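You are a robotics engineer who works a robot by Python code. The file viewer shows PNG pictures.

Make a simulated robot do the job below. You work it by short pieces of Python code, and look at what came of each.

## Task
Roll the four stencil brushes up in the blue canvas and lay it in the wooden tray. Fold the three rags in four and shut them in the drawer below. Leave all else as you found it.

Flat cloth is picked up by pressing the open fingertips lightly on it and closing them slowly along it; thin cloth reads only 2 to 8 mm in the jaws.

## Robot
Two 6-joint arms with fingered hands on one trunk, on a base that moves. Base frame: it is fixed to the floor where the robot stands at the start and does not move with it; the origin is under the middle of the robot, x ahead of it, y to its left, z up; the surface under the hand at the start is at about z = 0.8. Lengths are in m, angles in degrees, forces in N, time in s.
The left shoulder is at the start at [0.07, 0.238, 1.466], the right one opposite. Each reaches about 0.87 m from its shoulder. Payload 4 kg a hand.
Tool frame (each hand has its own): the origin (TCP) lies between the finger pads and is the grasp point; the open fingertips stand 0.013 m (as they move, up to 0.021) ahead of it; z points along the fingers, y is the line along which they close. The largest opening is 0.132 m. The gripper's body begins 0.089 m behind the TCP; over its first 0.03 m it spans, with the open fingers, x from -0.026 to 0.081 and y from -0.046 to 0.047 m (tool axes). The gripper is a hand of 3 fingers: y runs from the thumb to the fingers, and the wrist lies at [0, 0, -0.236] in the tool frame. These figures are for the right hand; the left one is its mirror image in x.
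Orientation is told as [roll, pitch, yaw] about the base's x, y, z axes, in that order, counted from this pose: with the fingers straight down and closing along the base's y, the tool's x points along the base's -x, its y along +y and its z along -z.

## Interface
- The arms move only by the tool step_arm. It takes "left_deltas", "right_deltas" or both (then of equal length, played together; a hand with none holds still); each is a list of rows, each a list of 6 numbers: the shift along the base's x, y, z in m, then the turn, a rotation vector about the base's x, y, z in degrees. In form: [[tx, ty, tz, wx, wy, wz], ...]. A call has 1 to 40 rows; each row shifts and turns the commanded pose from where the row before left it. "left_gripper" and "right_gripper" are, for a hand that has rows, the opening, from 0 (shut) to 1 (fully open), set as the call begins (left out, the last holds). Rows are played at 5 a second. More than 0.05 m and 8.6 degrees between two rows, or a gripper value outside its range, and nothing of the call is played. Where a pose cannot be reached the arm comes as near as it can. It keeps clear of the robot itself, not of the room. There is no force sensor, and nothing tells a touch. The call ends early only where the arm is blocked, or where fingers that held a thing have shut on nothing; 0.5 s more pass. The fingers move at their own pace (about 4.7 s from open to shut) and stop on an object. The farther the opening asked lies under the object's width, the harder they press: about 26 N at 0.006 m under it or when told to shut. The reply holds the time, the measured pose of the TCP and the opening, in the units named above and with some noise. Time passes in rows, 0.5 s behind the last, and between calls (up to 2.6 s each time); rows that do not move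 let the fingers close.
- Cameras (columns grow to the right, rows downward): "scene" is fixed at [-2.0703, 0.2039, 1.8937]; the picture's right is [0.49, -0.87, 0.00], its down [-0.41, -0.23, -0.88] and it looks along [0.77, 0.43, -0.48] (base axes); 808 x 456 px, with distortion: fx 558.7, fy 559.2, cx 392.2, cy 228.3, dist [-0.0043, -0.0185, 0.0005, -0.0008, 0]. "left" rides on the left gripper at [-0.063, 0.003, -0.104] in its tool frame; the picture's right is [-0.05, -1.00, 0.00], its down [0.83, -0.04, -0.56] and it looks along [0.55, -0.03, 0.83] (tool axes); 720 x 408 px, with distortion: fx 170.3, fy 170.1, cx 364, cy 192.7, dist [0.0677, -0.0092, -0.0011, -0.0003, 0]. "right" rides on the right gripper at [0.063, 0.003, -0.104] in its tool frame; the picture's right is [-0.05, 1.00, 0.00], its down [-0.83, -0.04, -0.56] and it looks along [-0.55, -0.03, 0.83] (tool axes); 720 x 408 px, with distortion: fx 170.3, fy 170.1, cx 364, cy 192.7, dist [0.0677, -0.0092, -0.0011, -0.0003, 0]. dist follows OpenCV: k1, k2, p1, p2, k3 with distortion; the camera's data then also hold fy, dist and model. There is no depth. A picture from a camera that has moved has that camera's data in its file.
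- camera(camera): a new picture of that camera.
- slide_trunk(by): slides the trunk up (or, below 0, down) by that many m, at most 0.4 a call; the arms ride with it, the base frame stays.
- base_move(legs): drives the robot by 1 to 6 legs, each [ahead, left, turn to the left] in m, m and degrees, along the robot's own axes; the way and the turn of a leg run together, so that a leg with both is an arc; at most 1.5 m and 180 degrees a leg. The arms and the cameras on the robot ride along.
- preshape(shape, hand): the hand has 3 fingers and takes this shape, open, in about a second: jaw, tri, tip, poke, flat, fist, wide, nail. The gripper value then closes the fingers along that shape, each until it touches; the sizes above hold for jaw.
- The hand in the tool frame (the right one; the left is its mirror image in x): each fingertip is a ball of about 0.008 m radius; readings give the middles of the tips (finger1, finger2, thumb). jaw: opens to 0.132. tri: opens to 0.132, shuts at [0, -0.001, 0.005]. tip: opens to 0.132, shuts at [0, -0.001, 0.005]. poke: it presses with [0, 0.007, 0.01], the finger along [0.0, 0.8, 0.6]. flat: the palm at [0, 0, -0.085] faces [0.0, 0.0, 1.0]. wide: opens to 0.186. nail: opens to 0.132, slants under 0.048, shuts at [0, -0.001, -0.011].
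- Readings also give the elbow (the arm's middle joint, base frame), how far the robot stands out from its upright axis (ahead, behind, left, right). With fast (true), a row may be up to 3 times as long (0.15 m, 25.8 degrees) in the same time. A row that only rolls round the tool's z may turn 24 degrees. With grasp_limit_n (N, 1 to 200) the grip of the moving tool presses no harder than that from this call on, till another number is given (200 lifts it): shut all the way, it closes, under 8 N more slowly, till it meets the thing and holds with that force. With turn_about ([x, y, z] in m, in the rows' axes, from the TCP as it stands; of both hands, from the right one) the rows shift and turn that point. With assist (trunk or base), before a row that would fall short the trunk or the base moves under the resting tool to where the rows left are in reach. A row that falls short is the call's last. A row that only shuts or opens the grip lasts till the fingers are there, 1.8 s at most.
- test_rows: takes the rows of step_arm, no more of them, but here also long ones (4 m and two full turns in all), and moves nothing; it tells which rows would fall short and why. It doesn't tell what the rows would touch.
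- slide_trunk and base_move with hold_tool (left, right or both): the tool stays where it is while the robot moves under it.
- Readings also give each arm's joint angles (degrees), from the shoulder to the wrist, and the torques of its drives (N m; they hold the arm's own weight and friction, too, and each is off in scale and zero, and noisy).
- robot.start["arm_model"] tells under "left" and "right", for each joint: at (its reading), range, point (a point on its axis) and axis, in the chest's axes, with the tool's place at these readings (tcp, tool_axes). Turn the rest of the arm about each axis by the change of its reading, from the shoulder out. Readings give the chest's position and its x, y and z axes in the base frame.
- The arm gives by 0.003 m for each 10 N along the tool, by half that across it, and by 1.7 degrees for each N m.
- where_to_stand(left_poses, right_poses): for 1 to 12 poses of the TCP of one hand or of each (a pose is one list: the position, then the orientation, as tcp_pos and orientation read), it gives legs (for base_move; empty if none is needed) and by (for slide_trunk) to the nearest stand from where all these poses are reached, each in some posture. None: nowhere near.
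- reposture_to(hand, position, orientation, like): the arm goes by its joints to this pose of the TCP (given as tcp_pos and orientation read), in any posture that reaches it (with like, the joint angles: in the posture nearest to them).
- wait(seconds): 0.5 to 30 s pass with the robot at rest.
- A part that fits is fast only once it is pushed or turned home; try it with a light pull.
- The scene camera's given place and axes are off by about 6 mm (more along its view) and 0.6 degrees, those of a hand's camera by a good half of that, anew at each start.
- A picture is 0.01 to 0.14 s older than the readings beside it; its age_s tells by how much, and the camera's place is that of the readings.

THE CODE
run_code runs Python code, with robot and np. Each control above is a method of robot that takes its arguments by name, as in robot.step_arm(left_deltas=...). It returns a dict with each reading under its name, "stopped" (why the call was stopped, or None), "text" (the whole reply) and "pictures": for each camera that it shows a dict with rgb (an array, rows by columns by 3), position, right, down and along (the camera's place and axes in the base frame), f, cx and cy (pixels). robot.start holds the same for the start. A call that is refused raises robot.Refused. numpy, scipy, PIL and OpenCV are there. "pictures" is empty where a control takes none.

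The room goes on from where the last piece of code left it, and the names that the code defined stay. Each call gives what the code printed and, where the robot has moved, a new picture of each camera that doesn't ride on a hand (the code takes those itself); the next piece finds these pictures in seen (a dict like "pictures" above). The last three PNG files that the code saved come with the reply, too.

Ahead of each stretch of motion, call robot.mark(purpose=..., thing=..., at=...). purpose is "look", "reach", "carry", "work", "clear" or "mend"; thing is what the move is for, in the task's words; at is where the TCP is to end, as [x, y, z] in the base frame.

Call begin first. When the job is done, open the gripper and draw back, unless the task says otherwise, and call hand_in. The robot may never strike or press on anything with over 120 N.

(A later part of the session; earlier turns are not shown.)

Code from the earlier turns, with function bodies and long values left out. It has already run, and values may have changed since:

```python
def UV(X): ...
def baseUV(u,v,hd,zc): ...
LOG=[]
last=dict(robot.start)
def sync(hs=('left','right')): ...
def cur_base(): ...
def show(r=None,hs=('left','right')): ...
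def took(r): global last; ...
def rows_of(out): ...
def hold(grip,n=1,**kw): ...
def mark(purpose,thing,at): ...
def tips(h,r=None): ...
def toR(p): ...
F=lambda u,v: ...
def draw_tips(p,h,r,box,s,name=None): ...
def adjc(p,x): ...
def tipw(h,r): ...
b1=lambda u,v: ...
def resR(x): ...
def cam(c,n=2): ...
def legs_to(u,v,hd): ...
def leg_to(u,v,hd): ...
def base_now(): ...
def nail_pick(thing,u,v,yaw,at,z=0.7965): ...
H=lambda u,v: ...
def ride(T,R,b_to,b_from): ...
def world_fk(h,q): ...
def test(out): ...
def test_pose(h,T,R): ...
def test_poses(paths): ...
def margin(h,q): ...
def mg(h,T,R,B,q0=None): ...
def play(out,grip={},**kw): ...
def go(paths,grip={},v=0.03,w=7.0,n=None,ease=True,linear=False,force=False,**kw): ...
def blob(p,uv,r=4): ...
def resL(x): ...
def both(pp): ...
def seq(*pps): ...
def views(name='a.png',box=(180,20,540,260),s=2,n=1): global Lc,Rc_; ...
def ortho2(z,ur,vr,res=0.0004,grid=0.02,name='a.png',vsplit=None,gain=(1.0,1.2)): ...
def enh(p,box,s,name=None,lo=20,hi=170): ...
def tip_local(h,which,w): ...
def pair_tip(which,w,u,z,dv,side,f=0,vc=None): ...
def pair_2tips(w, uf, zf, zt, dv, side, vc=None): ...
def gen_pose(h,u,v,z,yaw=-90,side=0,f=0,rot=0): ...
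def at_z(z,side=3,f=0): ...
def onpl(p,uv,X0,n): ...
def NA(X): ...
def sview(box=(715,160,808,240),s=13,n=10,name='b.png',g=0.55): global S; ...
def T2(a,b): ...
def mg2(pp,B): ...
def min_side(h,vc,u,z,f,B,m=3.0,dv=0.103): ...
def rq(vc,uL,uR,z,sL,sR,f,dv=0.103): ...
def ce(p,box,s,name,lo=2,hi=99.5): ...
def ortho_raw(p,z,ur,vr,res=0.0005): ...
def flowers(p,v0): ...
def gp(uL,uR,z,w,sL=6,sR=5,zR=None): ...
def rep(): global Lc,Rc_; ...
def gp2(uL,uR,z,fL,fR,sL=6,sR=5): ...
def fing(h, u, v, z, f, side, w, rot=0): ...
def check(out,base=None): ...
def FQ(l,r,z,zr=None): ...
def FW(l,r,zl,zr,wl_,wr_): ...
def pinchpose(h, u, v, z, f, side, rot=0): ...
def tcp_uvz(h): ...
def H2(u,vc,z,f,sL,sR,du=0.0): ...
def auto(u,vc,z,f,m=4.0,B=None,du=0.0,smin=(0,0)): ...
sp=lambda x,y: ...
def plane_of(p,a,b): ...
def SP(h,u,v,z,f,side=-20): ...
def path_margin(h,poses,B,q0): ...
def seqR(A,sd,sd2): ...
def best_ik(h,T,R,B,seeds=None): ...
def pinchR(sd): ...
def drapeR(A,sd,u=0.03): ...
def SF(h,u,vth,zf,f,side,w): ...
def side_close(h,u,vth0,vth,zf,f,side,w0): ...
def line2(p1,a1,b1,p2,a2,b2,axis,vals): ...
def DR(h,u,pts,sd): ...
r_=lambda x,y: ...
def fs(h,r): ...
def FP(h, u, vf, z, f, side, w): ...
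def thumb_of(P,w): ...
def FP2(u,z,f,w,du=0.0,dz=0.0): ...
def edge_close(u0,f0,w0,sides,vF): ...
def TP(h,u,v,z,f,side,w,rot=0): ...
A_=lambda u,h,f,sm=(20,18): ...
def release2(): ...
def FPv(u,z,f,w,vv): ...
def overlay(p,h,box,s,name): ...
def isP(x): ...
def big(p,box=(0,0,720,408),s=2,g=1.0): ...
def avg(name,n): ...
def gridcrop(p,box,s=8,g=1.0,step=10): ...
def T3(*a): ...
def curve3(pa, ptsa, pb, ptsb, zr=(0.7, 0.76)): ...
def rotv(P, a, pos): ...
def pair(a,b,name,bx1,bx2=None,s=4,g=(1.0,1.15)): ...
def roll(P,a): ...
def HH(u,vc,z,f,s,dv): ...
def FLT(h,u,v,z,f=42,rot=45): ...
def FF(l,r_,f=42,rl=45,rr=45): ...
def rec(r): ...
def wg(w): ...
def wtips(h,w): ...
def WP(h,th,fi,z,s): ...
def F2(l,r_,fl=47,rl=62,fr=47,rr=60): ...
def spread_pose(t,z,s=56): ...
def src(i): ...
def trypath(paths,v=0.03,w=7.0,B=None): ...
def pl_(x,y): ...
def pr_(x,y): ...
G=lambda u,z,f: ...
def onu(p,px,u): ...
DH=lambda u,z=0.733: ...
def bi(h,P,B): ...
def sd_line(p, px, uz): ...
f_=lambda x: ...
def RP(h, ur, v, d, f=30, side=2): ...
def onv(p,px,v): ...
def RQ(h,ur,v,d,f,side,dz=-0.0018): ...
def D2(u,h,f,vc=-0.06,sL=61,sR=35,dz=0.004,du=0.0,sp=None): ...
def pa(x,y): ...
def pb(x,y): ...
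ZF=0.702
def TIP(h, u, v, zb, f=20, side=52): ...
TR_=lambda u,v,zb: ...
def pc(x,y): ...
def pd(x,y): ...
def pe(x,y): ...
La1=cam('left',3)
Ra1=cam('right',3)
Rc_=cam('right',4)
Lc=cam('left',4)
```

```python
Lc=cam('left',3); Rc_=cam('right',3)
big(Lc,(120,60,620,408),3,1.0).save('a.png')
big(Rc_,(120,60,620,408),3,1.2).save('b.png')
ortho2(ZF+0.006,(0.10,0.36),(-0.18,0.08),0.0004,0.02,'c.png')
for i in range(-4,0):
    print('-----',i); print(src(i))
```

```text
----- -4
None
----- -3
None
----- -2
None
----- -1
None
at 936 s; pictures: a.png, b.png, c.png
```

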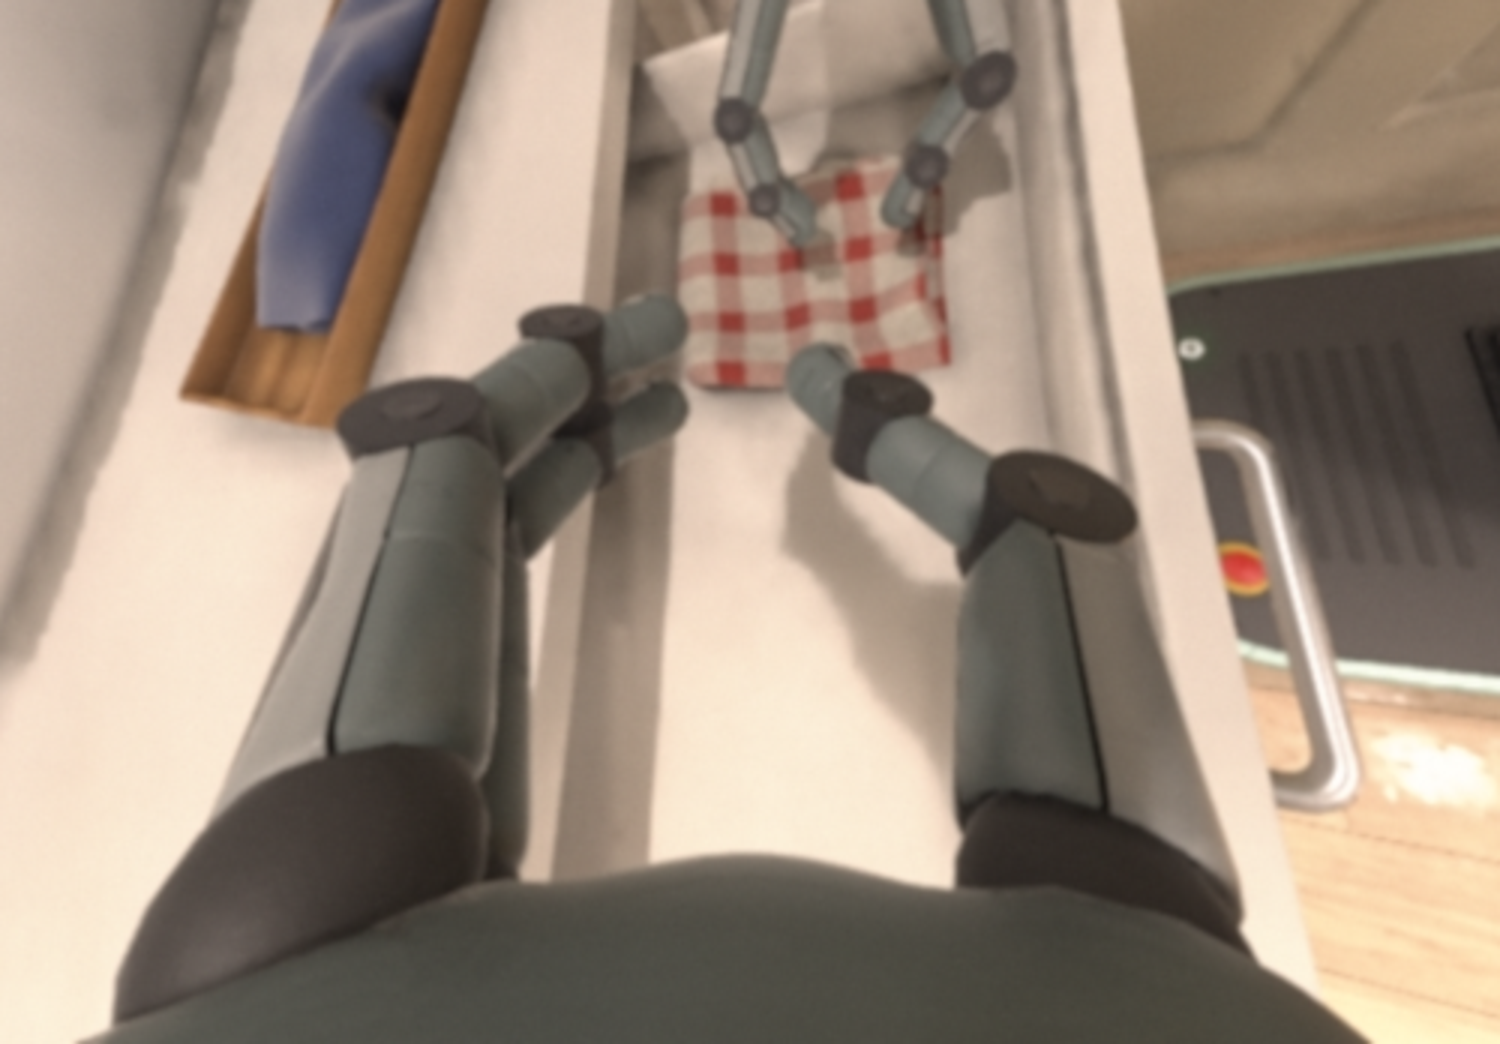

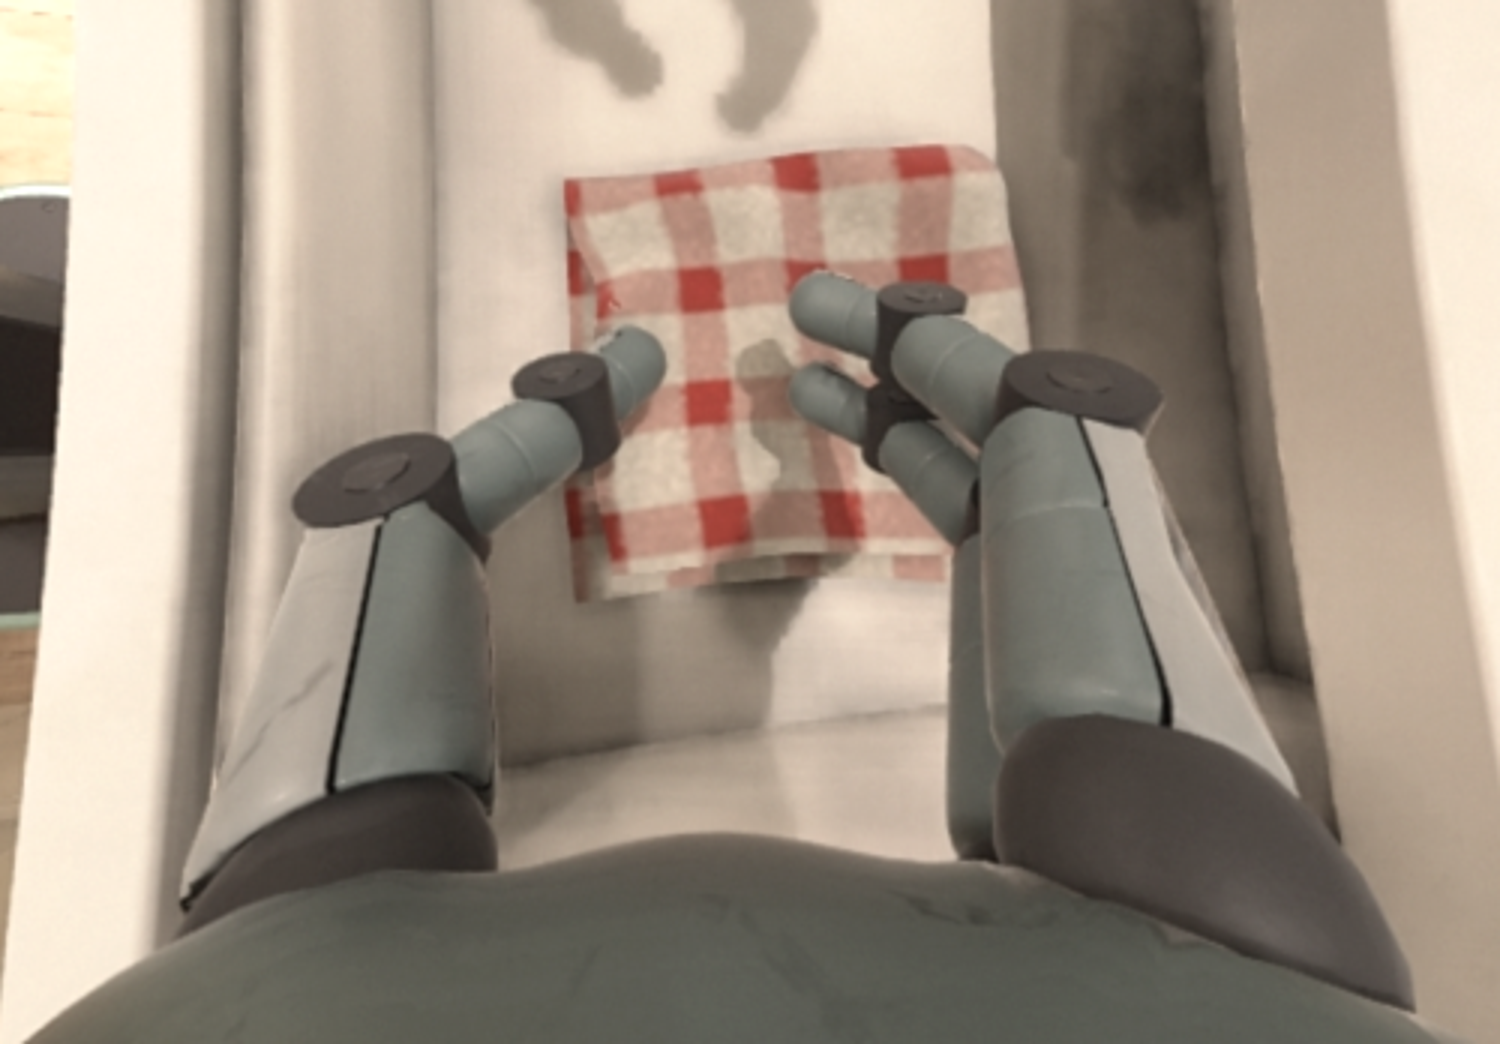

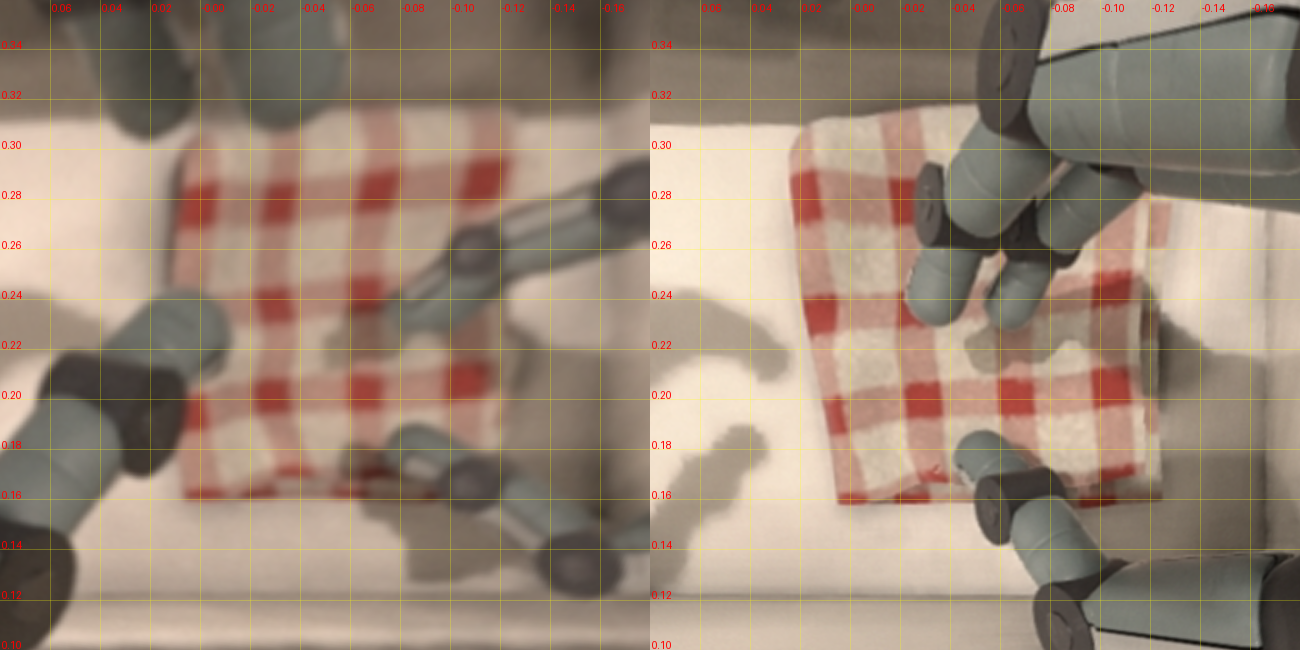

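```python
print(last['right_fingertips'],tips('right'))
for L in LOG[-60:]:
    if 'right_fingertips' in L: pass
tab={}
for L in LOG:
    try:
        w=round(L['right_gripper_opening'] if 'right_gripper_opening' in L else L['right_opening'],3)
        tab[w]=L['right_fingertips']
    except Exception as e: pass
print([k for k in last.keys()])
for w in sorted(tab):
    if w<0.04: print(w,tab[w])
```

```text
[[0.0125, 0.0221, 0.0056], [-0.0116, 0.0226, 0.0059], [0.0001, -0.0241, 0.0038]] [[ 0.2215 -0.048   0.762 ]
 [ 0.2251 -0.0668  0.7473]
 [ 0.1776 -0.0589  0.7462]]
['stopped', 'text', 't', 'left_tcp_pos', 'left_orientation', 'left_grip_width', 'left_shape', 'left_fingertips', 'left_joint angles', 'left_joint torques', 'left_elbow', 'right_tcp_pos', 'right_orientation', 'right_grip_width', 'right_shape', 'right_fingertips', 'right_joint angles', 'right_joint torques', 'right_elbow', "right joints allow a turn about the tool's z of", 'trunk travel left (down, up)', 'robot x, y, heading', 'stands out', 'chest position', 'chest axes', 'pictures']
at 936 s; pictures: none, as the robot has not moved
```

```python
tab={}
for L in LOG:
    if L.get('right_shape')=='jaw' or True:
        w=round(L['right_grip_width'],3); 
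        if str(L.get('right_shape'))=='jaw': tab[w]=L['right_fingertips']
for w in sorted(tab):
    if w<0.036: print(w,tab[w])
def tipsat(h,pose,w):
    T,R=pose; sx=1 if h=='right' else -1
    t=np.array([[0.012*sx,w/2+0.008,0.0057],[-0.012*sx,w/2+0.008,0.0057],[0,-w/2-0.009,0.004]])
    return np.array([UV(T+R@x) for x in t])
def knuck(h,pose,w):
    T,R=pose
    t=np.array([[0,-0.039-w/2*0.8,-0.043],[0,0.036+w/2*0.8,-0.047]])
    return np.array([UV(T+R@x) for x in t])
for side,f in [(35,7),(35,9),(33,8)]:
    p=gen_pose('right',0.190,-0.058,0.72,side=side,f=f)
    print(side,f,np.round(tipsat('right',p,0.026),4).tolist(),np.round(tipsat('right',p,0.004),4).tolist(),np.round(knuck('right',p,0.026),3).tolist())
```

```text
0.0 [[0.0114, 0.0045, 0.0054], [-0.0117, 0.0041, 0.0041], [0.0, -0.0038, 0.0031]]
0.006 [[0.0121, 0.0077, 0.0041], [-0.0118, 0.0091, 0.0051], [0.0002, -0.0071, 0.0018]]
0.007 [[0.0117, 0.0095, 0.005], [-0.0116, 0.0095, 0.0047], [-0.0004, -0.01, 0.0033]]
0.008 [[0.0122, 0.0125, 0.0046], [-0.0125, 0.0131, 0.0054], [0.0001, -0.013, 0.0042]]
0.011 [[0.013, 0.0122, 0.0036], [-0.0114, 0.0055, 0.0028], [-0.0001, -0.0163, 0.0053]]
0.013 [[0.0118, 0.0132, 0.0049], [-0.0115, 0.014, 0.0042], [0.0002, -0.0129, 0.0027]]
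0.021 [[0.0125, 0.0178, 0.0047], [-0.0116, 0.0181, 0.0053], [-0.0003, -0.0186, 0.0037]]
0.023 [[0.012, 0.0195, 0.0046], [-0.0122, 0.0193, 0.0047], [0.0002, -0.02, 0.0054]]
0.024 [[0.0112, 0.021, 0.0049], [-0.0119, 0.0201, 0.0043], [-0.0001, -0.0216, 0.0038]]
0.025 [[0.0125, 0.0201, 0.0047], [-0.0118, 0.0198, 0.0056], [-0.0006, -0.0206, 0.0037]]
0.026 [[0.0119, 0.0207, 0.0051], [-0.012, 0.0219, 0.0041], [0.0001, -0.0228, 0.0035]]
0.027 [[0.012, 0.0215, 0.0053], [-0.0108, 0.0214, 0.0048], [-0.0003, -0.0224, 0.0032]]
0.028 [[0.0124, 0.0218, 0.0052], [-0.0123, 0.0222, 0.0042], [-0.0004, -0.0225, 0.0038]]
0.029 [[0.0125, 0.0221, 0.0056], [-0.0116, 0.0226, 0.0059], [0.0001, -0.0241, 0.0038]]
0.031 [[0.0125, 0.0232, 0.0046], [-0.0121, 0.0228, 0.005], [0.0, -0.0237, 0.0038]]
0.032 [[0.0125, 0.0239, 0.0051], [-0.0117, 0.0243, 0.0046], [-0.0001, -0.0248, 0.0049]]
0.033 [[0.0121, 0.0255, 0.0054], [-0.0123, 0.0249, 0.0049], [-0.0006, -0.0262, 0.0046]]
0.034 [[0.0126, 0.0169, 0.0036], [-0.0123, 0.0323, 0.0061], [-0.0003, -0.0205, 0.0025]]
0.035 [[0.0121, 0.0262, 0.005], [-0.0114, 0.0261, 0.0055], [0.0, -0.0268, 0.0043]]
35 7 [[0.2106, -0.0449, 0.7248], [0.2123, -0.0646, 0.7111], [0.1686, -0.0557, 0.7141]] [[0.1997, -0.0449, 0.7234], [0.2013, -0.0646, 0.7098], [0.1795, -0.0557, 0.7154]] [[0.137, -0.083, 0.749], [0.231, -0.085, 0.764]]
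35 9 [[0.2104, -0.0449, 0.7255], [0.2125, -0.0646, 0.7119], [0.1688, -0.0557, 0.7133]] [[0.1995, -0.0449, 0.7238], [0.2017, -0.0646, 0.7102], [0.1796, -0.0557, 0.715]] [[0.136, -0.083, 0.747], [0.23, -0.085, 0.765]]
33 8 [[0.2106, -0.0448, 0.7247], [0.2124, -0.065, 0.7117], [0.1687, -0.0558, 0.7136]] [[0.1997, -0.0448, 0.7231], [0.2015, -0.065, 0.7102], [0.1796, -0.0558, 0.7151]] [[0.136, -0.081, 0.749], [0.23, -0.084, 0.765]]
at 936 s; pictures: none, as the robot has not moved
```

```python
for bv in (0.10,0.13):
    B=baseUV(-0.246,bv,0,1.40)
    print('base v',bv)
    for (u,z,side,f) in [(0.188,0.718,0,0),(0.188,0.718,5,0),(0.25,0.775,5,25),(0.287,0.765,5,45),(0.27,0.735,5,40)]:
        print(u,z,side,f,bi('right',gen_pose('right',u,-0.058,z,side=side,f=f),B))
    print('L',bi('left',gen_pose('left',0.21,0.10,0.84,side=58,f=20),B))
```

```text
base v 0.1
0.188 0.718 0 0 (2.6, [9, -9, 0, 60, -10, -69, 5])
0.188 0.718 5 0 (4.9, [9, -7, 0, 61, -2, -70, 2])
0.25 0.775 5 25 (3.4, [-1, -8, 0, 79, -3, -53, -2])
0.287 0.765 5 45 (4.3, [-2, -7, 0, 69, 0, -22, -5])
0.27 0.735 5 40 (4.7, [-1, -7, 0, 64, -1, -24, -4])
L (4.9, [4, -5, 0, 68, 59, -69, -33])
base v 0.13
0.188 0.718 0 0 (6.0, [8, -6, 0, 61, -6, -70, 3])
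0.188 0.718 5 0 (8.3, [8, -3, 0, 62, 2, -70, 0])
0.25 0.775 5 25 (7.6, [-2, -4, 0, 80, 2, -54, -3])
0.287 0.765 5 45 (8.0, [-3, -4, 0, 70, 6, -23, -9])
0.27 0.735 5 40 (8.2, [-1, -3, 0, 65, 6, -24, -8])
L (1.3, [4, -8, 0, 67, 56, -68, -33])
at 936 s; pictures: none, as the robot has not moved
```

```python
pre=gen_pose('right',0.187,-0.058,0.735,side=2,f=1)
mark('mend','red rag',gen_pose('right',0.187,-0.058,0.717,side=2,f=1)[0])
r=took(robot.base_move(legs=[leg_to(-0.246,0.12,0)],hold_tool='right')); sync(); show(); print(base_now())
go({'right':[pre],'left':[gen_pose('left',0.215,0.115,0.83,side=58,f=20)]},{'right':0.026},v=0.025,w=6)
Lc=cam('left',3); Rc_=cam('right',3)
pair(Lc,Rc_,'a.png',(260,30,480,230),(260,90,480,290),s=4)
ortho2(ZF+0.005,(0.10,0.36),(-0.18,0.08),0.0004,0.02,'c.png')
print(tips('right'))
```

```text
t 939.7 stopped None base [-0.2328, 0.1349, -4.8] chest z 1.4001
left uvz [0.2117 0.1856 0.8658] err mm [0. 0. 0.] rot err [0. 0. 0.] w 0.0238 q [-3.5, 1.1, 0.0, 86.6, 53.5, -70.0, -23.9] tq [6.42, -0.26, 0.33, 5.69, 0.75, 0.0, 0.09]
right uvz [ 0.2002 -0.0642  0.7543] err mm [0. 0. 0.] rot err [0. 0. 0.] w 0.028 q [5.4, 10.3, 0.0, 60.6, 54.9, -66.3, -28.1] tq [8.1, 3.55, -0.22, 6.09, 0.54, -0.13, 0.04]
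[-0.2423  0.1171 -0.5   ]
check right rows 9 min margin 4.5 at 8 worst err 0.0000 q end [  6.  -7.   0.  68.  -5. -73.   2.]
check left rows 9 min margin 5.3 at 8 worst err 0.0001 q end [  5.  -4.   0.  65.  60. -68. -35.]
t 941.9 stopped None base [-0.2328, 0.1348, -4.8] chest z 1.4001
right uvz [ 0.1879 -0.0581  0.7355] err mm [ 0.9 -0.1  0.5] rot err [-0.1  0.   0.1] w 0.0258 q [5.9, -6.8, 0.0, 68.3, -5.0, -73.1, 1.6] tq [8.44, -1.21, -0.2, 6.37, 0.1, 0.06, 0.05]
left uvz [0.2153 0.1153 0.8297] err mm [ 0.3  0.3 -0.3] rot err [-0.2 -0.2  0.1] w 0.0238 q [5.0, -4.6, 0.0, 64.8, 60.4, -67.8, -34.8] tq [8.36, -1.49, 0.32, 5.13, 0.81, -0.22, 0.06]
[[ 0.2097 -0.0459  0.7308]
 [ 0.2081 -0.0694  0.7307]
 [ 0.1662 -0.0577  0.7315]]
at 942 s; pictures: scene, a.png, c.png
```

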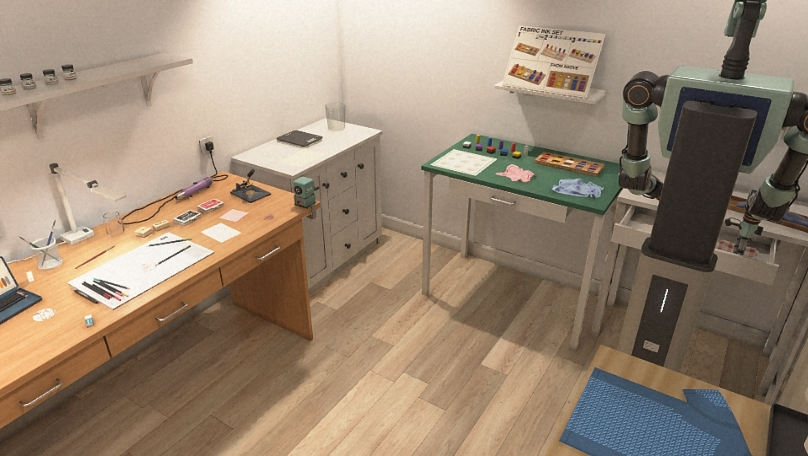

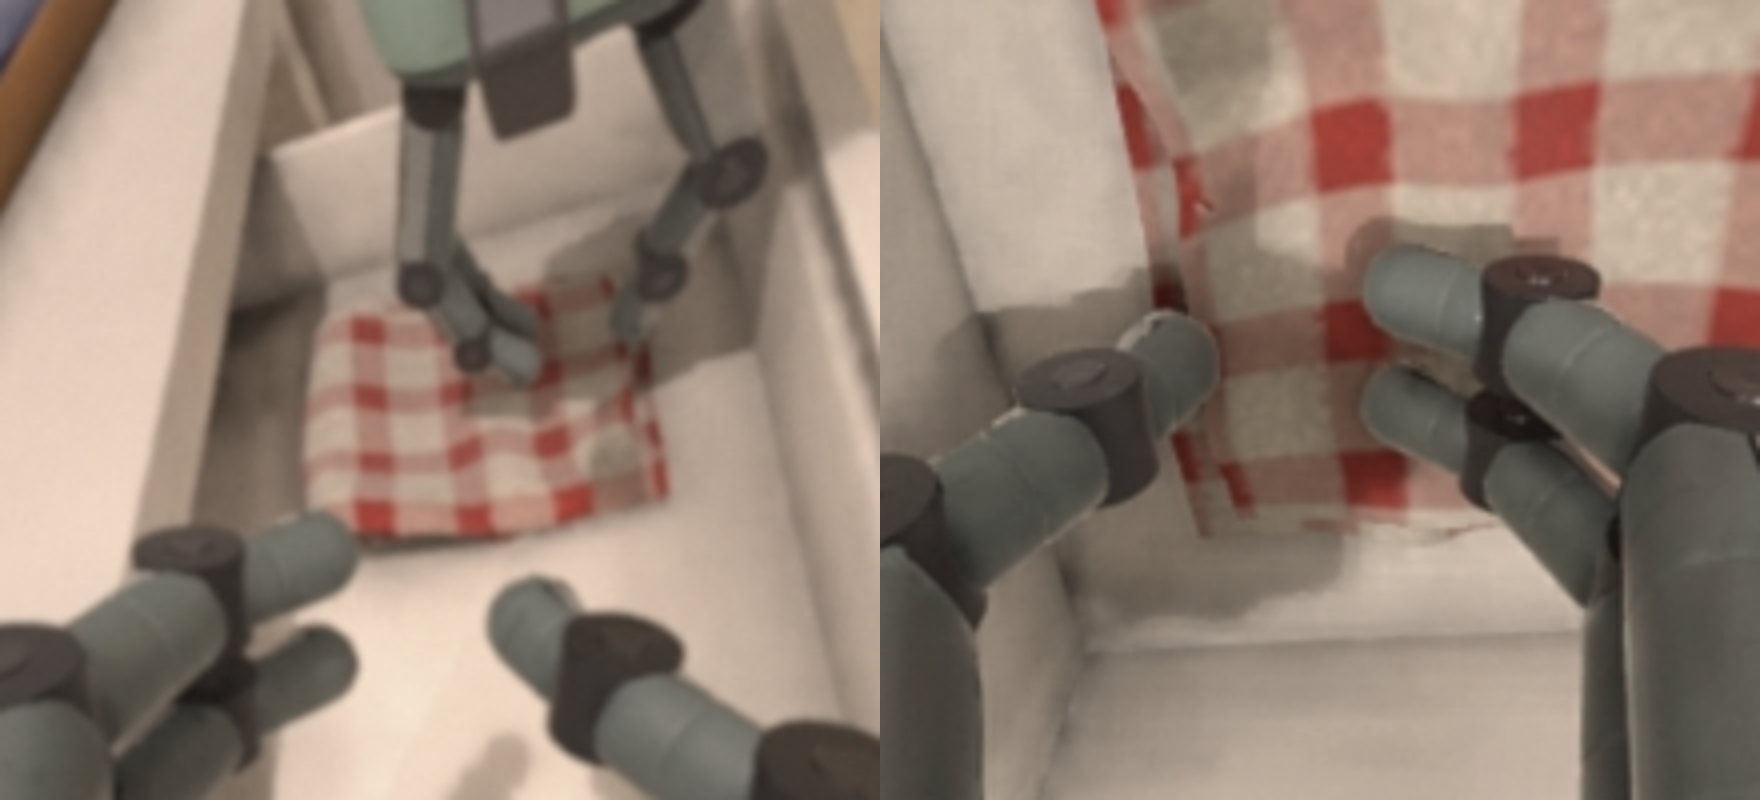

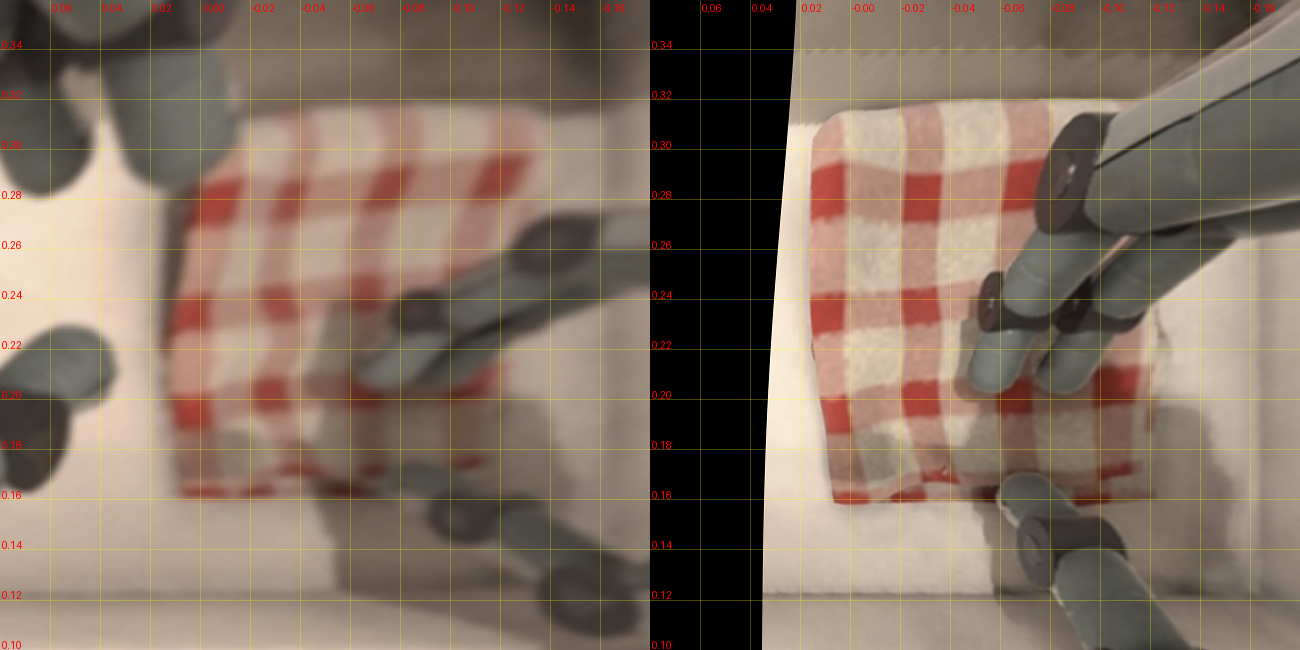

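```python
P=gen_pose('right',0.189,-0.058,0.7162,side=1,f=3)
go({'right':[P]},v=0.008,w=3)
print(tips('right'))
L1=cam('left',2); R1=cam('right',2)
hold({'right':0.0},n=1,grasp_limit_n=7)
if last['right_grip_width']>0.012: hold({'right':0.0},n=1)
print(tips('right'))
Lc=cam('left',3); Rc_=cam('right',3)
pair(L1,R1,'a.png',(300,60,460,200),(290,110,450,250),s=5)
pair(Lc,Rc_,'b.png',(300,60,460,200),(290,110,450,250),s=5)
ortho2(ZF+0.005,(0.10,0.36),(-0.18,0.08),0.0004,0.02,'c.png')
```

```text
check right rows 5 min margin 4.3 at 4 worst err 0.0001 q end [  6.  -7.   0.  64.  -7. -67.   3.]
t 943.2 stopped None base [-0.2328, 0.1348, -4.8] chest z 1.4002
right uvz [ 0.1894 -0.0578  0.7179] err mm [0.4 0.2 1.7] rot err [0.2 0.3 0.1] w 0.026 q [6.5, -6.9, 0.0, 63.9, -6.1, -67.8, 2.3] tq [8.73, -1.27, -0.22, 4.96, 0.06, 0.29, 0.06]
[[ 0.2113 -0.0456  0.7137]
 [ 0.2097 -0.0691  0.7138]
 [ 0.1679 -0.0574  0.7133]]
t 945.2 stopped None base [-0.2328, 0.1348, -4.8] chest z 1.4001
right uvz [ 0.1915 -0.0579  0.7189] err mm [2.5 0.1 2.7] rot err [ 0.1 -0.2  0. ] w 0.0 q [6.3, -6.9, 0.0, 64.3, -6.2, -67.5, 2.3] tq [5.52, -1.18, -0.16, 3.16, 0.21, -0.34, 0.03]
[[ 0.1982 -0.0463  0.7136]
 [ 0.1994 -0.0701  0.7134]
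 [ 0.1849 -0.0576  0.7129]]
at 945 s; pictures: scene, a.png, b.png, c.png
```

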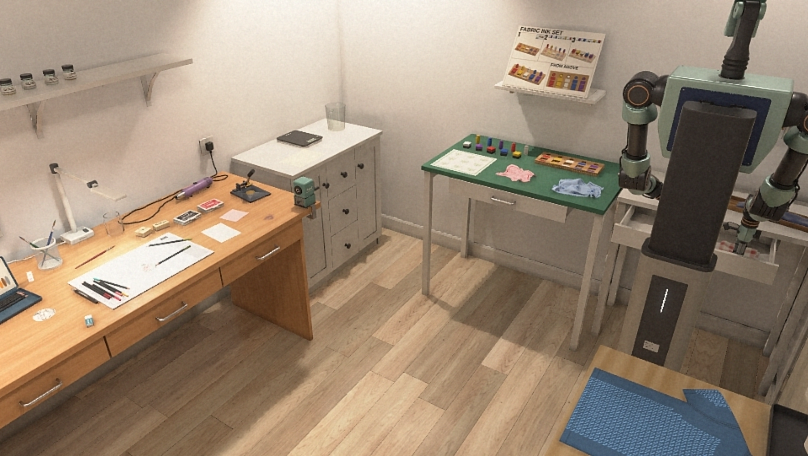

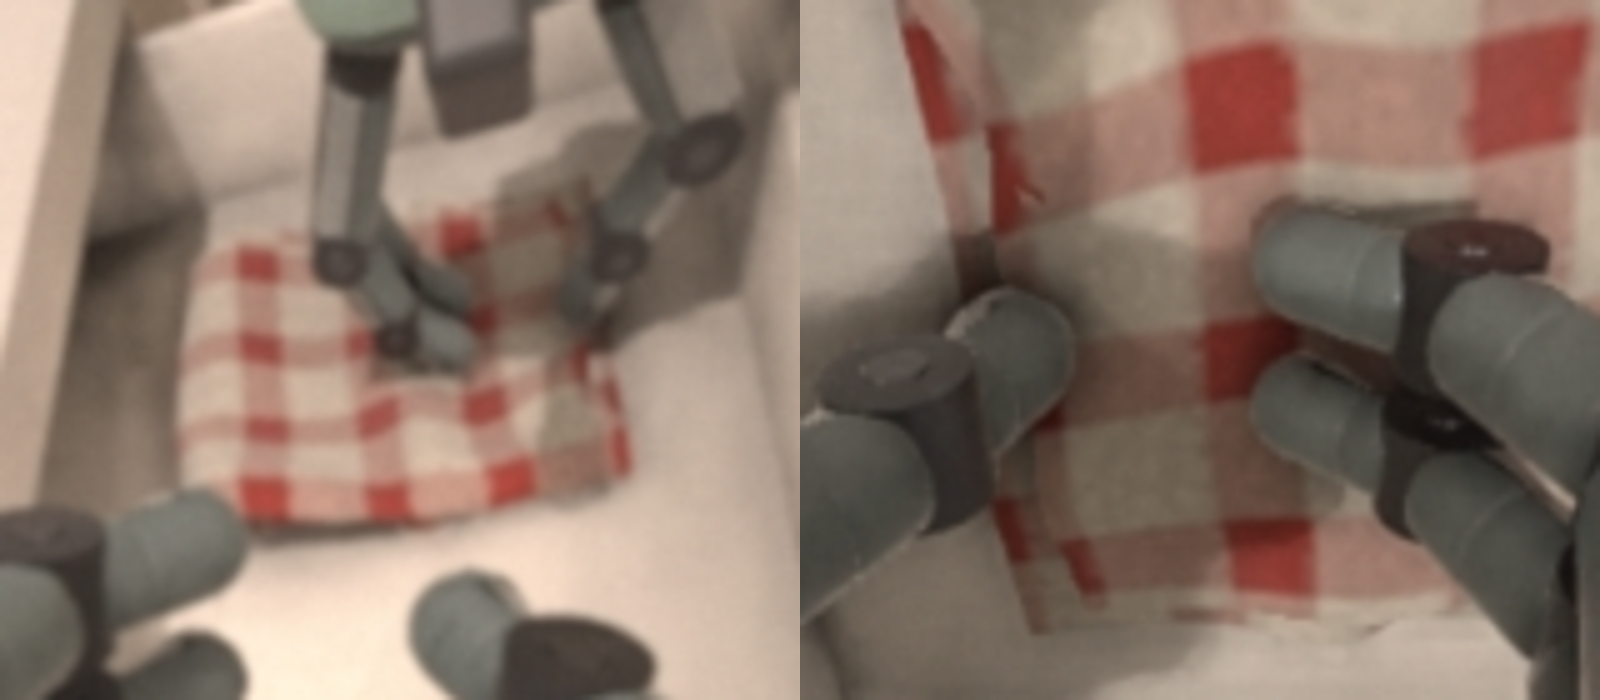

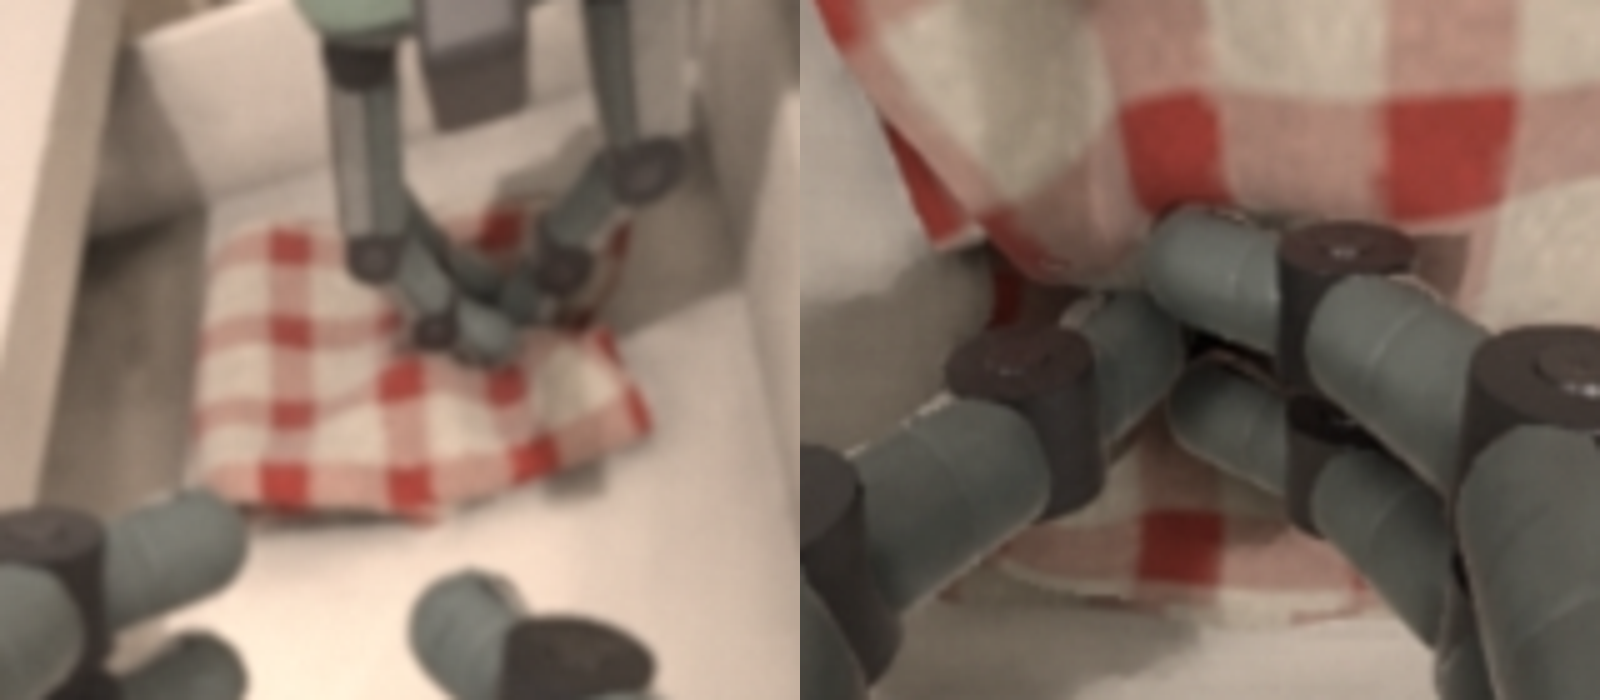

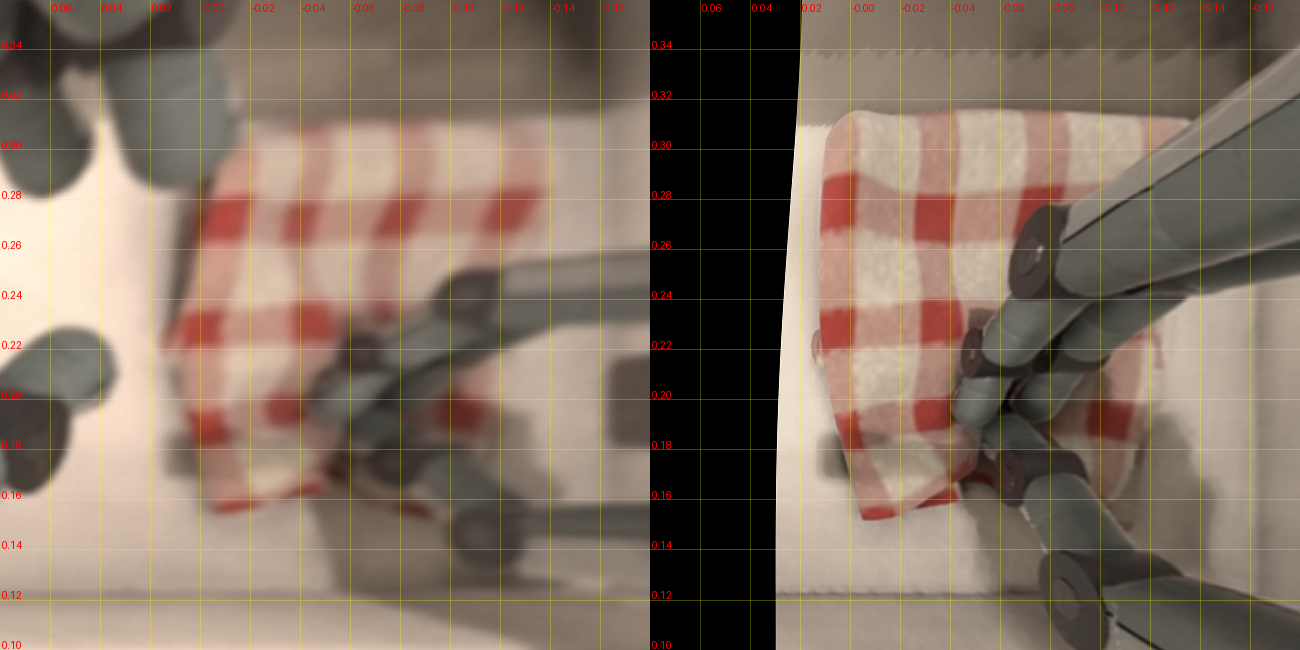

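```python
go({'right':[gen_pose('right',0.193,-0.058,0.726,side=1,f=5),gen_pose('right',0.203,-0.058,0.742,side=1,f=12)]},v=0.007,w=4,grasp_limit_n=14)
print(tips('right'))
Lc=cam('left',3); Rc_=cam('right',3)
pair(Lc,Rc_,'b.png',(280,40,480,220),(250,60,490,280),s=4)
ortho2(ZF+0.005,(0.10,0.36),(-0.18,0.08),0.0004,0.02,'c.png')
```

```text
check right rows 7 min margin 3.4 at 6 worst err 0.0001 q end [ -0.  -8.   0.  75.  -8. -63.   1.]
t 946.8 stopped None base [-0.2328, 0.1348, -4.8] chest z 1.4001
right uvz [ 0.2028 -0.0581  0.7417] err mm [-0.2 -0.1 -0.3] rot err [ 0.   0.1 -0. ] w 0.0 q [0.1, -7.8, 0.0, 75.0, -7.4, -63.2, 1.3] tq [7.5, -2.34, -0.18, 6.45, 0.07, 0.28, 0.0]
[[ 0.2083 -0.0454  0.7363]
 [ 0.2115 -0.0703  0.7375]
 [ 0.1989 -0.0585  0.7357]]
at 947 s; pictures: scene, b.png, c.png
```

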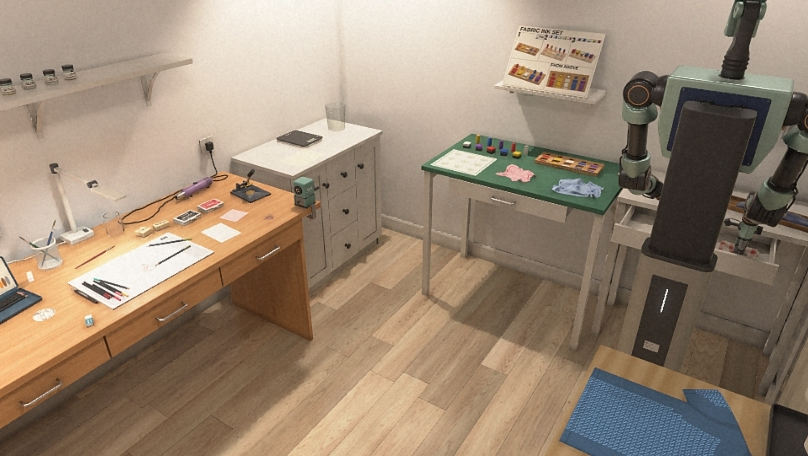

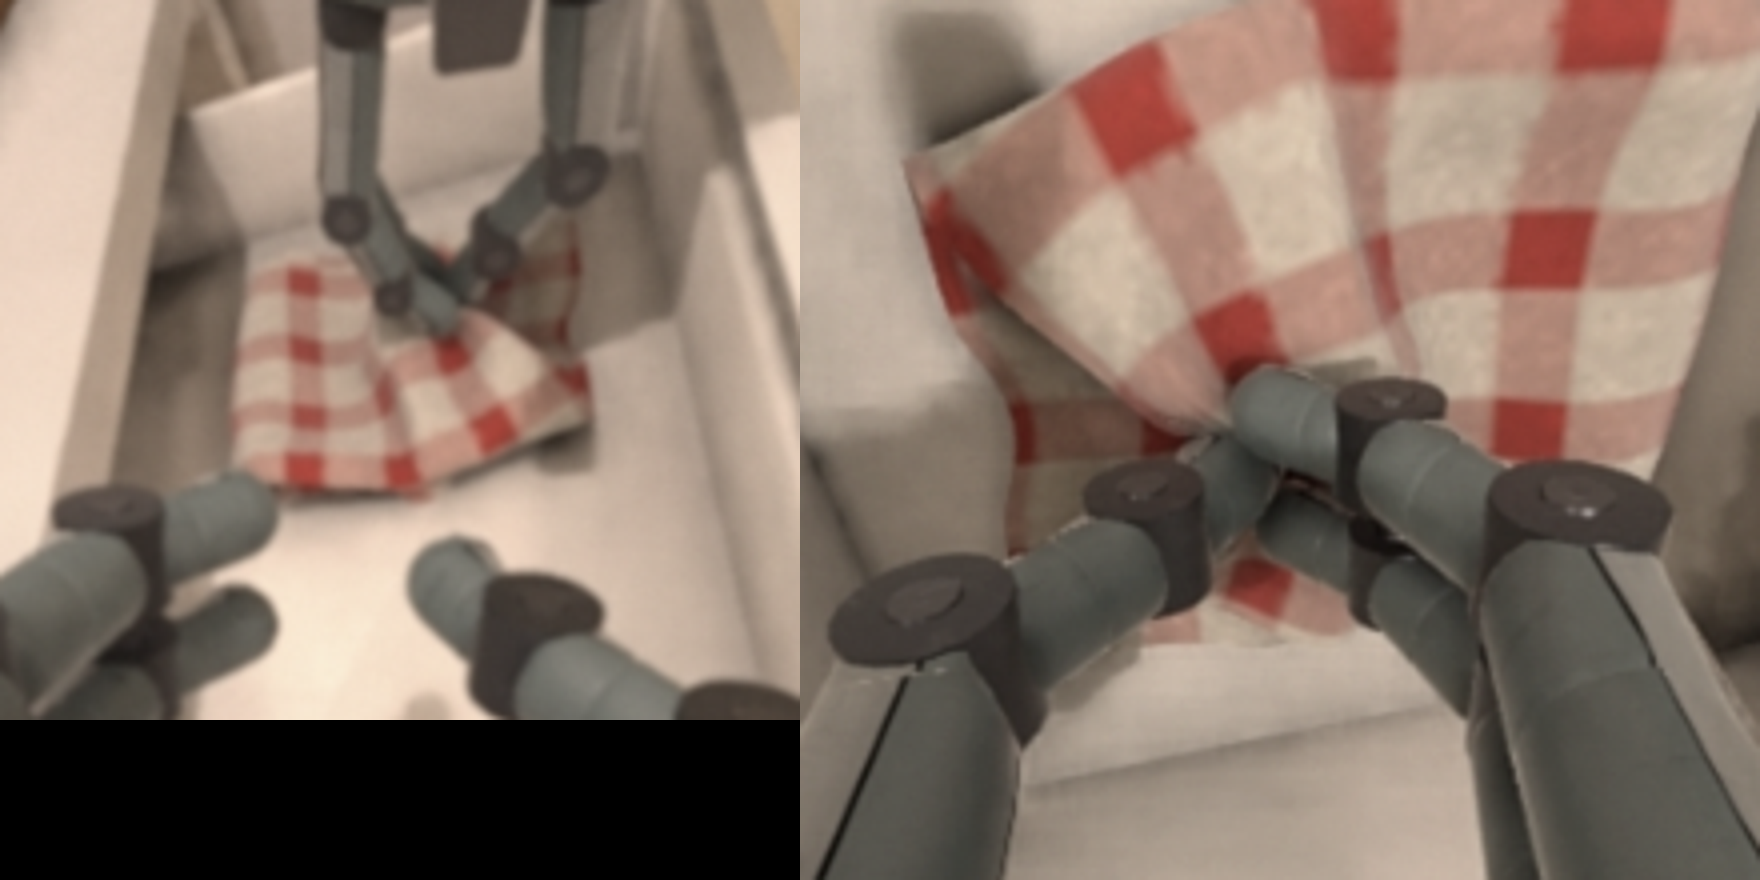

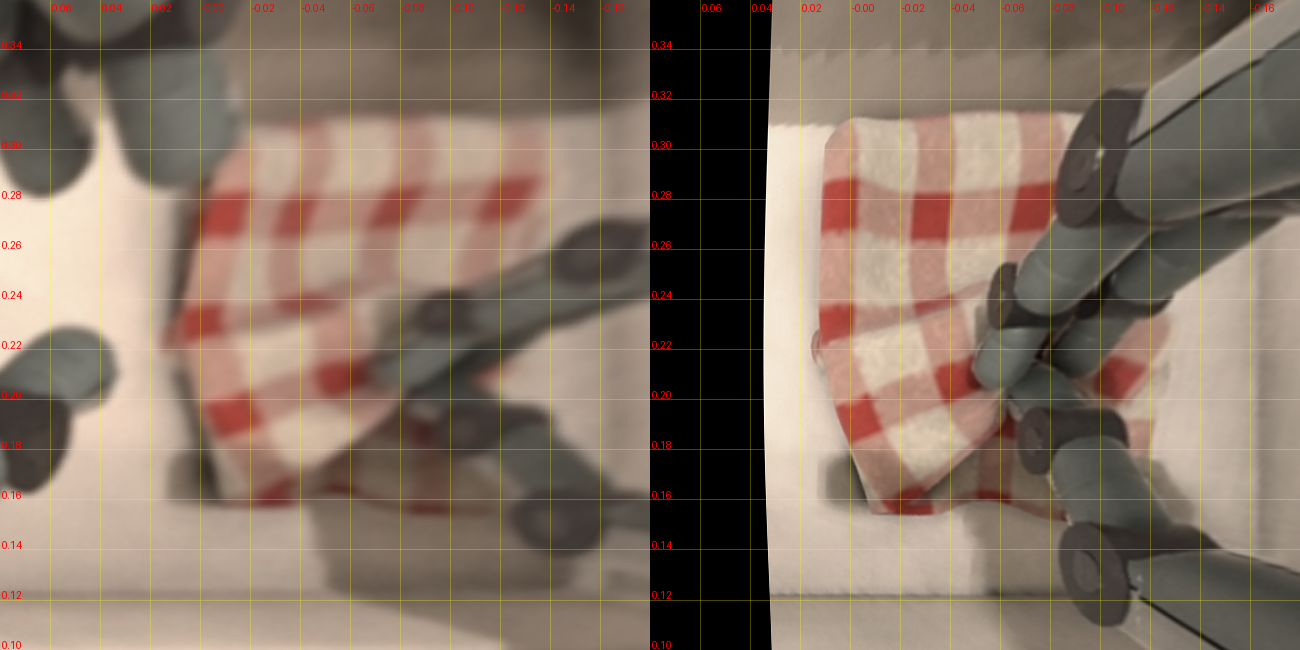

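```python
print(last["right joints allow a turn about the tool's z of"])
print([ (j['range']) for j in robot.start['arm_model']['right']['joints']] if 'joints' in robot.start['arm_model']['right'] else robot.start['arm_model']['right'])
B=cur_base()
for yaw in (0,-20,-180,-160):
    for (u,z,side,f) in [(0.18,0.717,0,0),(0.18,0.717,0,10),(0.18,0.717,0,20),(0.24,0.76,0,20),(0.27,0.76,0,30)]:
        print(yaw,u,z,side,f,bi('right',gen_pose('right',u,-0.058,z,yaw=yaw,side=side,f=f),B))
```

```text
[170.0, -170.0]
{'at': [18.07, -10.9, 0.0, 71.36, -10.28, -89.73, -86.53], 'range': [[-66.0, 170.0], [-23.0, 147.0], [0.0, 0.0], [2.0, 144.0], [-164.0, 164.0], [-115.0, 115.0], [-172.0, 172.0]], 'point': [[0.0672, -0.1685, 0.0005], [0.0672, -0.2383, 0.0005], [0.0966, -0.22, -0.0892], [0.1938, -0.1775, -0.2892], [0.2942, -0.1661, -0.3189], [0.5083, -0.1531, -0.3195], [0.5084, -0.153, -0.3745]], 'axis': [[0.0, -1.0, -0.0004], [-0.9501, 0.0001, -0.3119], [0.0, 0.0, 0.0], [0.059, -0.9819, -0.18], [0.9982, 0.0604, -0.0026], [0.0604, -0.9982, -0.0015], [0.002, 0.0016, -1.0]], 'slides': [False, False, False, False, False, False, False], 'tcp': [0.5088, -0.1527, -0.5558], 'tool_axes': [[-1.0, 0.0002, -0.002], [0.0002, 1.0, 0.0016], [0.002, 0.0016, -1.0]]}
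0 0.18 0.717 0 0 (3.9, [7, -8, 0, 63, -8, -70, -87])
0 0.18 0.717 0 10 (3.3, [-1, -8, 0, 71, -9, -60, -87])
0 0.18 0.717 0 20 (2.9, [-7, -9, 0, 75, -10, -48, -88])
0 0.24 0.76 0 20 (2.8, [0, -9, 0, 76, -10, -57, -88])
0 0.27 0.76 0 30 (3.1, [0, -9, 0, 73, -11, -43, -87])
-20 0.18 0.717 0 0 (3.9, [7, -8, 0, 63, -8, -70, -67])
-20 0.18 0.717 0 10 (3.3, [-1, -8, 0, 71, -9, -60, -67])
-20 0.18 0.717 0 20 (2.9, [-7, -9, 0, 75, -10, -48, -68])
-20 0.24 0.76 0 20 (2.8, [0, -9, 0, 76, -10, -57, -68])
-20 0.27 0.76 0 30 (3.1, [0, -9, 0, 73, -11, -43, -67])
-180 0.18 0.717 0 0 (3.9, [7, -8, 0, 63, -8, -70, 93])
-180 0.18 0.717 0 10 (3.3, [-1, -8, 0, 71, -9, -60, 93])
-180 0.18 0.717 0 20 (2.9, [-7, -9, 0, 75, -10, -48, 92])
-180 0.24 0.76 0 20 (2.8, [0, -9, 0, 76, -10, -57, 92])
-180 0.27 0.76 0 30 (3.1, [0, -9, 0, 73, -11, -43, 93])
-160 0.18 0.717 0 0 (3.9, [7, -8, 0, 63, -8, -70, 73])
-160 0.18 0.717 0 10 (3.3, [-1, -8, 0, 71, -9, -60, 73])
-160 0.18 0.717 0 20 (2.9, [-7, -9, 0, 75, -10, -48, 72])
-160 0.24 0.76 0 20 (2.8, [0, -9, 0, 76, -10, -57, 72])
-160 0.27 0.76 0 30 (3.1, [0, -9, 0, 73, -11, -43, 73])
at 947 s; pictures: none, as the robot has not moved
```

```python
go({'right':[gen_pose('right',0.193,-0.058,0.728,side=1,f=5),gen_pose('right',0.187,-0.058,0.7205,side=1,f=3)]},v=0.009,w=4)
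hold({'right':0.024},n=1)
go({'right':[gen_pose('right',0.187,-0.058,0.738,side=1,f=2),gen_pose('right',0.186,-0.058,0.745,yaw=-45,side=1,f=1),gen_pose('right',0.183,-0.058,0.742,yaw=0,side=0,f=0)]},{'right':0.03},v=0.02,w=8)
Lc=cam('left',3); Rc_=cam('right',3)
pair(Lc,Rc_,'b.png',(280,40,480,220),(240,60,480,280),s=4)
ortho2(ZF+0.005,(0.10,0.36),(-0.18,0.08),0.0004,0.02,'c.png')
```

```text
check right rows 5 min margin 3.5 at 0 worst err 0.0000 q end [  5.  -7.   0.  66.  -7. -68.   2.]
t 948.7 stopped None base [-0.2328, 0.1348, -4.8] chest z 1.4001
right uvz [ 0.1873 -0.0578  0.7209] err mm [0.3 0.2 0.4] rot err [-0.1 -0.2  0. ] w 0.0 q [5.3, -7.1, 0.0, 66.0, -6.6, -68.1, 2.3] tq [7.56, -2.03, -0.11, 5.71, 0.06, -0.06, 0.01]
t 949.7 stopped None base [-0.2328, 0.1348, -4.8] chest z 1.4001
right uvz [ 0.1866 -0.0577  0.7203] err mm [-0.4  0.3 -0.2] rot err [ 0.  -0.1  0. ] w 0.023 q [5.3, -7.1, 0.0, 65.9, -6.6, -68.1, 2.3] tq [9.29, -1.58, -0.14, 6.0, 0.04, 0.04, 0.03]
check right rows 15 min margin 3.3 at 14 worst err 0.0001 q end [  5.  -8.   0.  70.  -9. -75. -88.]
t 953.0 stopped None base [-0.2328, 0.1348, -4.8] chest z 1.4001
right uvz [ 0.1842 -0.058   0.7419] err mm [ 1.2  0.  -0.1] rot err [0.1 0.1 0.1] w 0.0288 q [5.7, -7.8, 0.0, 69.6, -7.9, -75.4, -87.7] tq [8.5, -1.63, -0.11, 5.99, 0.08, -0.13, 0.01]
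at 953 s; pictures: scene, b.png, c.png
```

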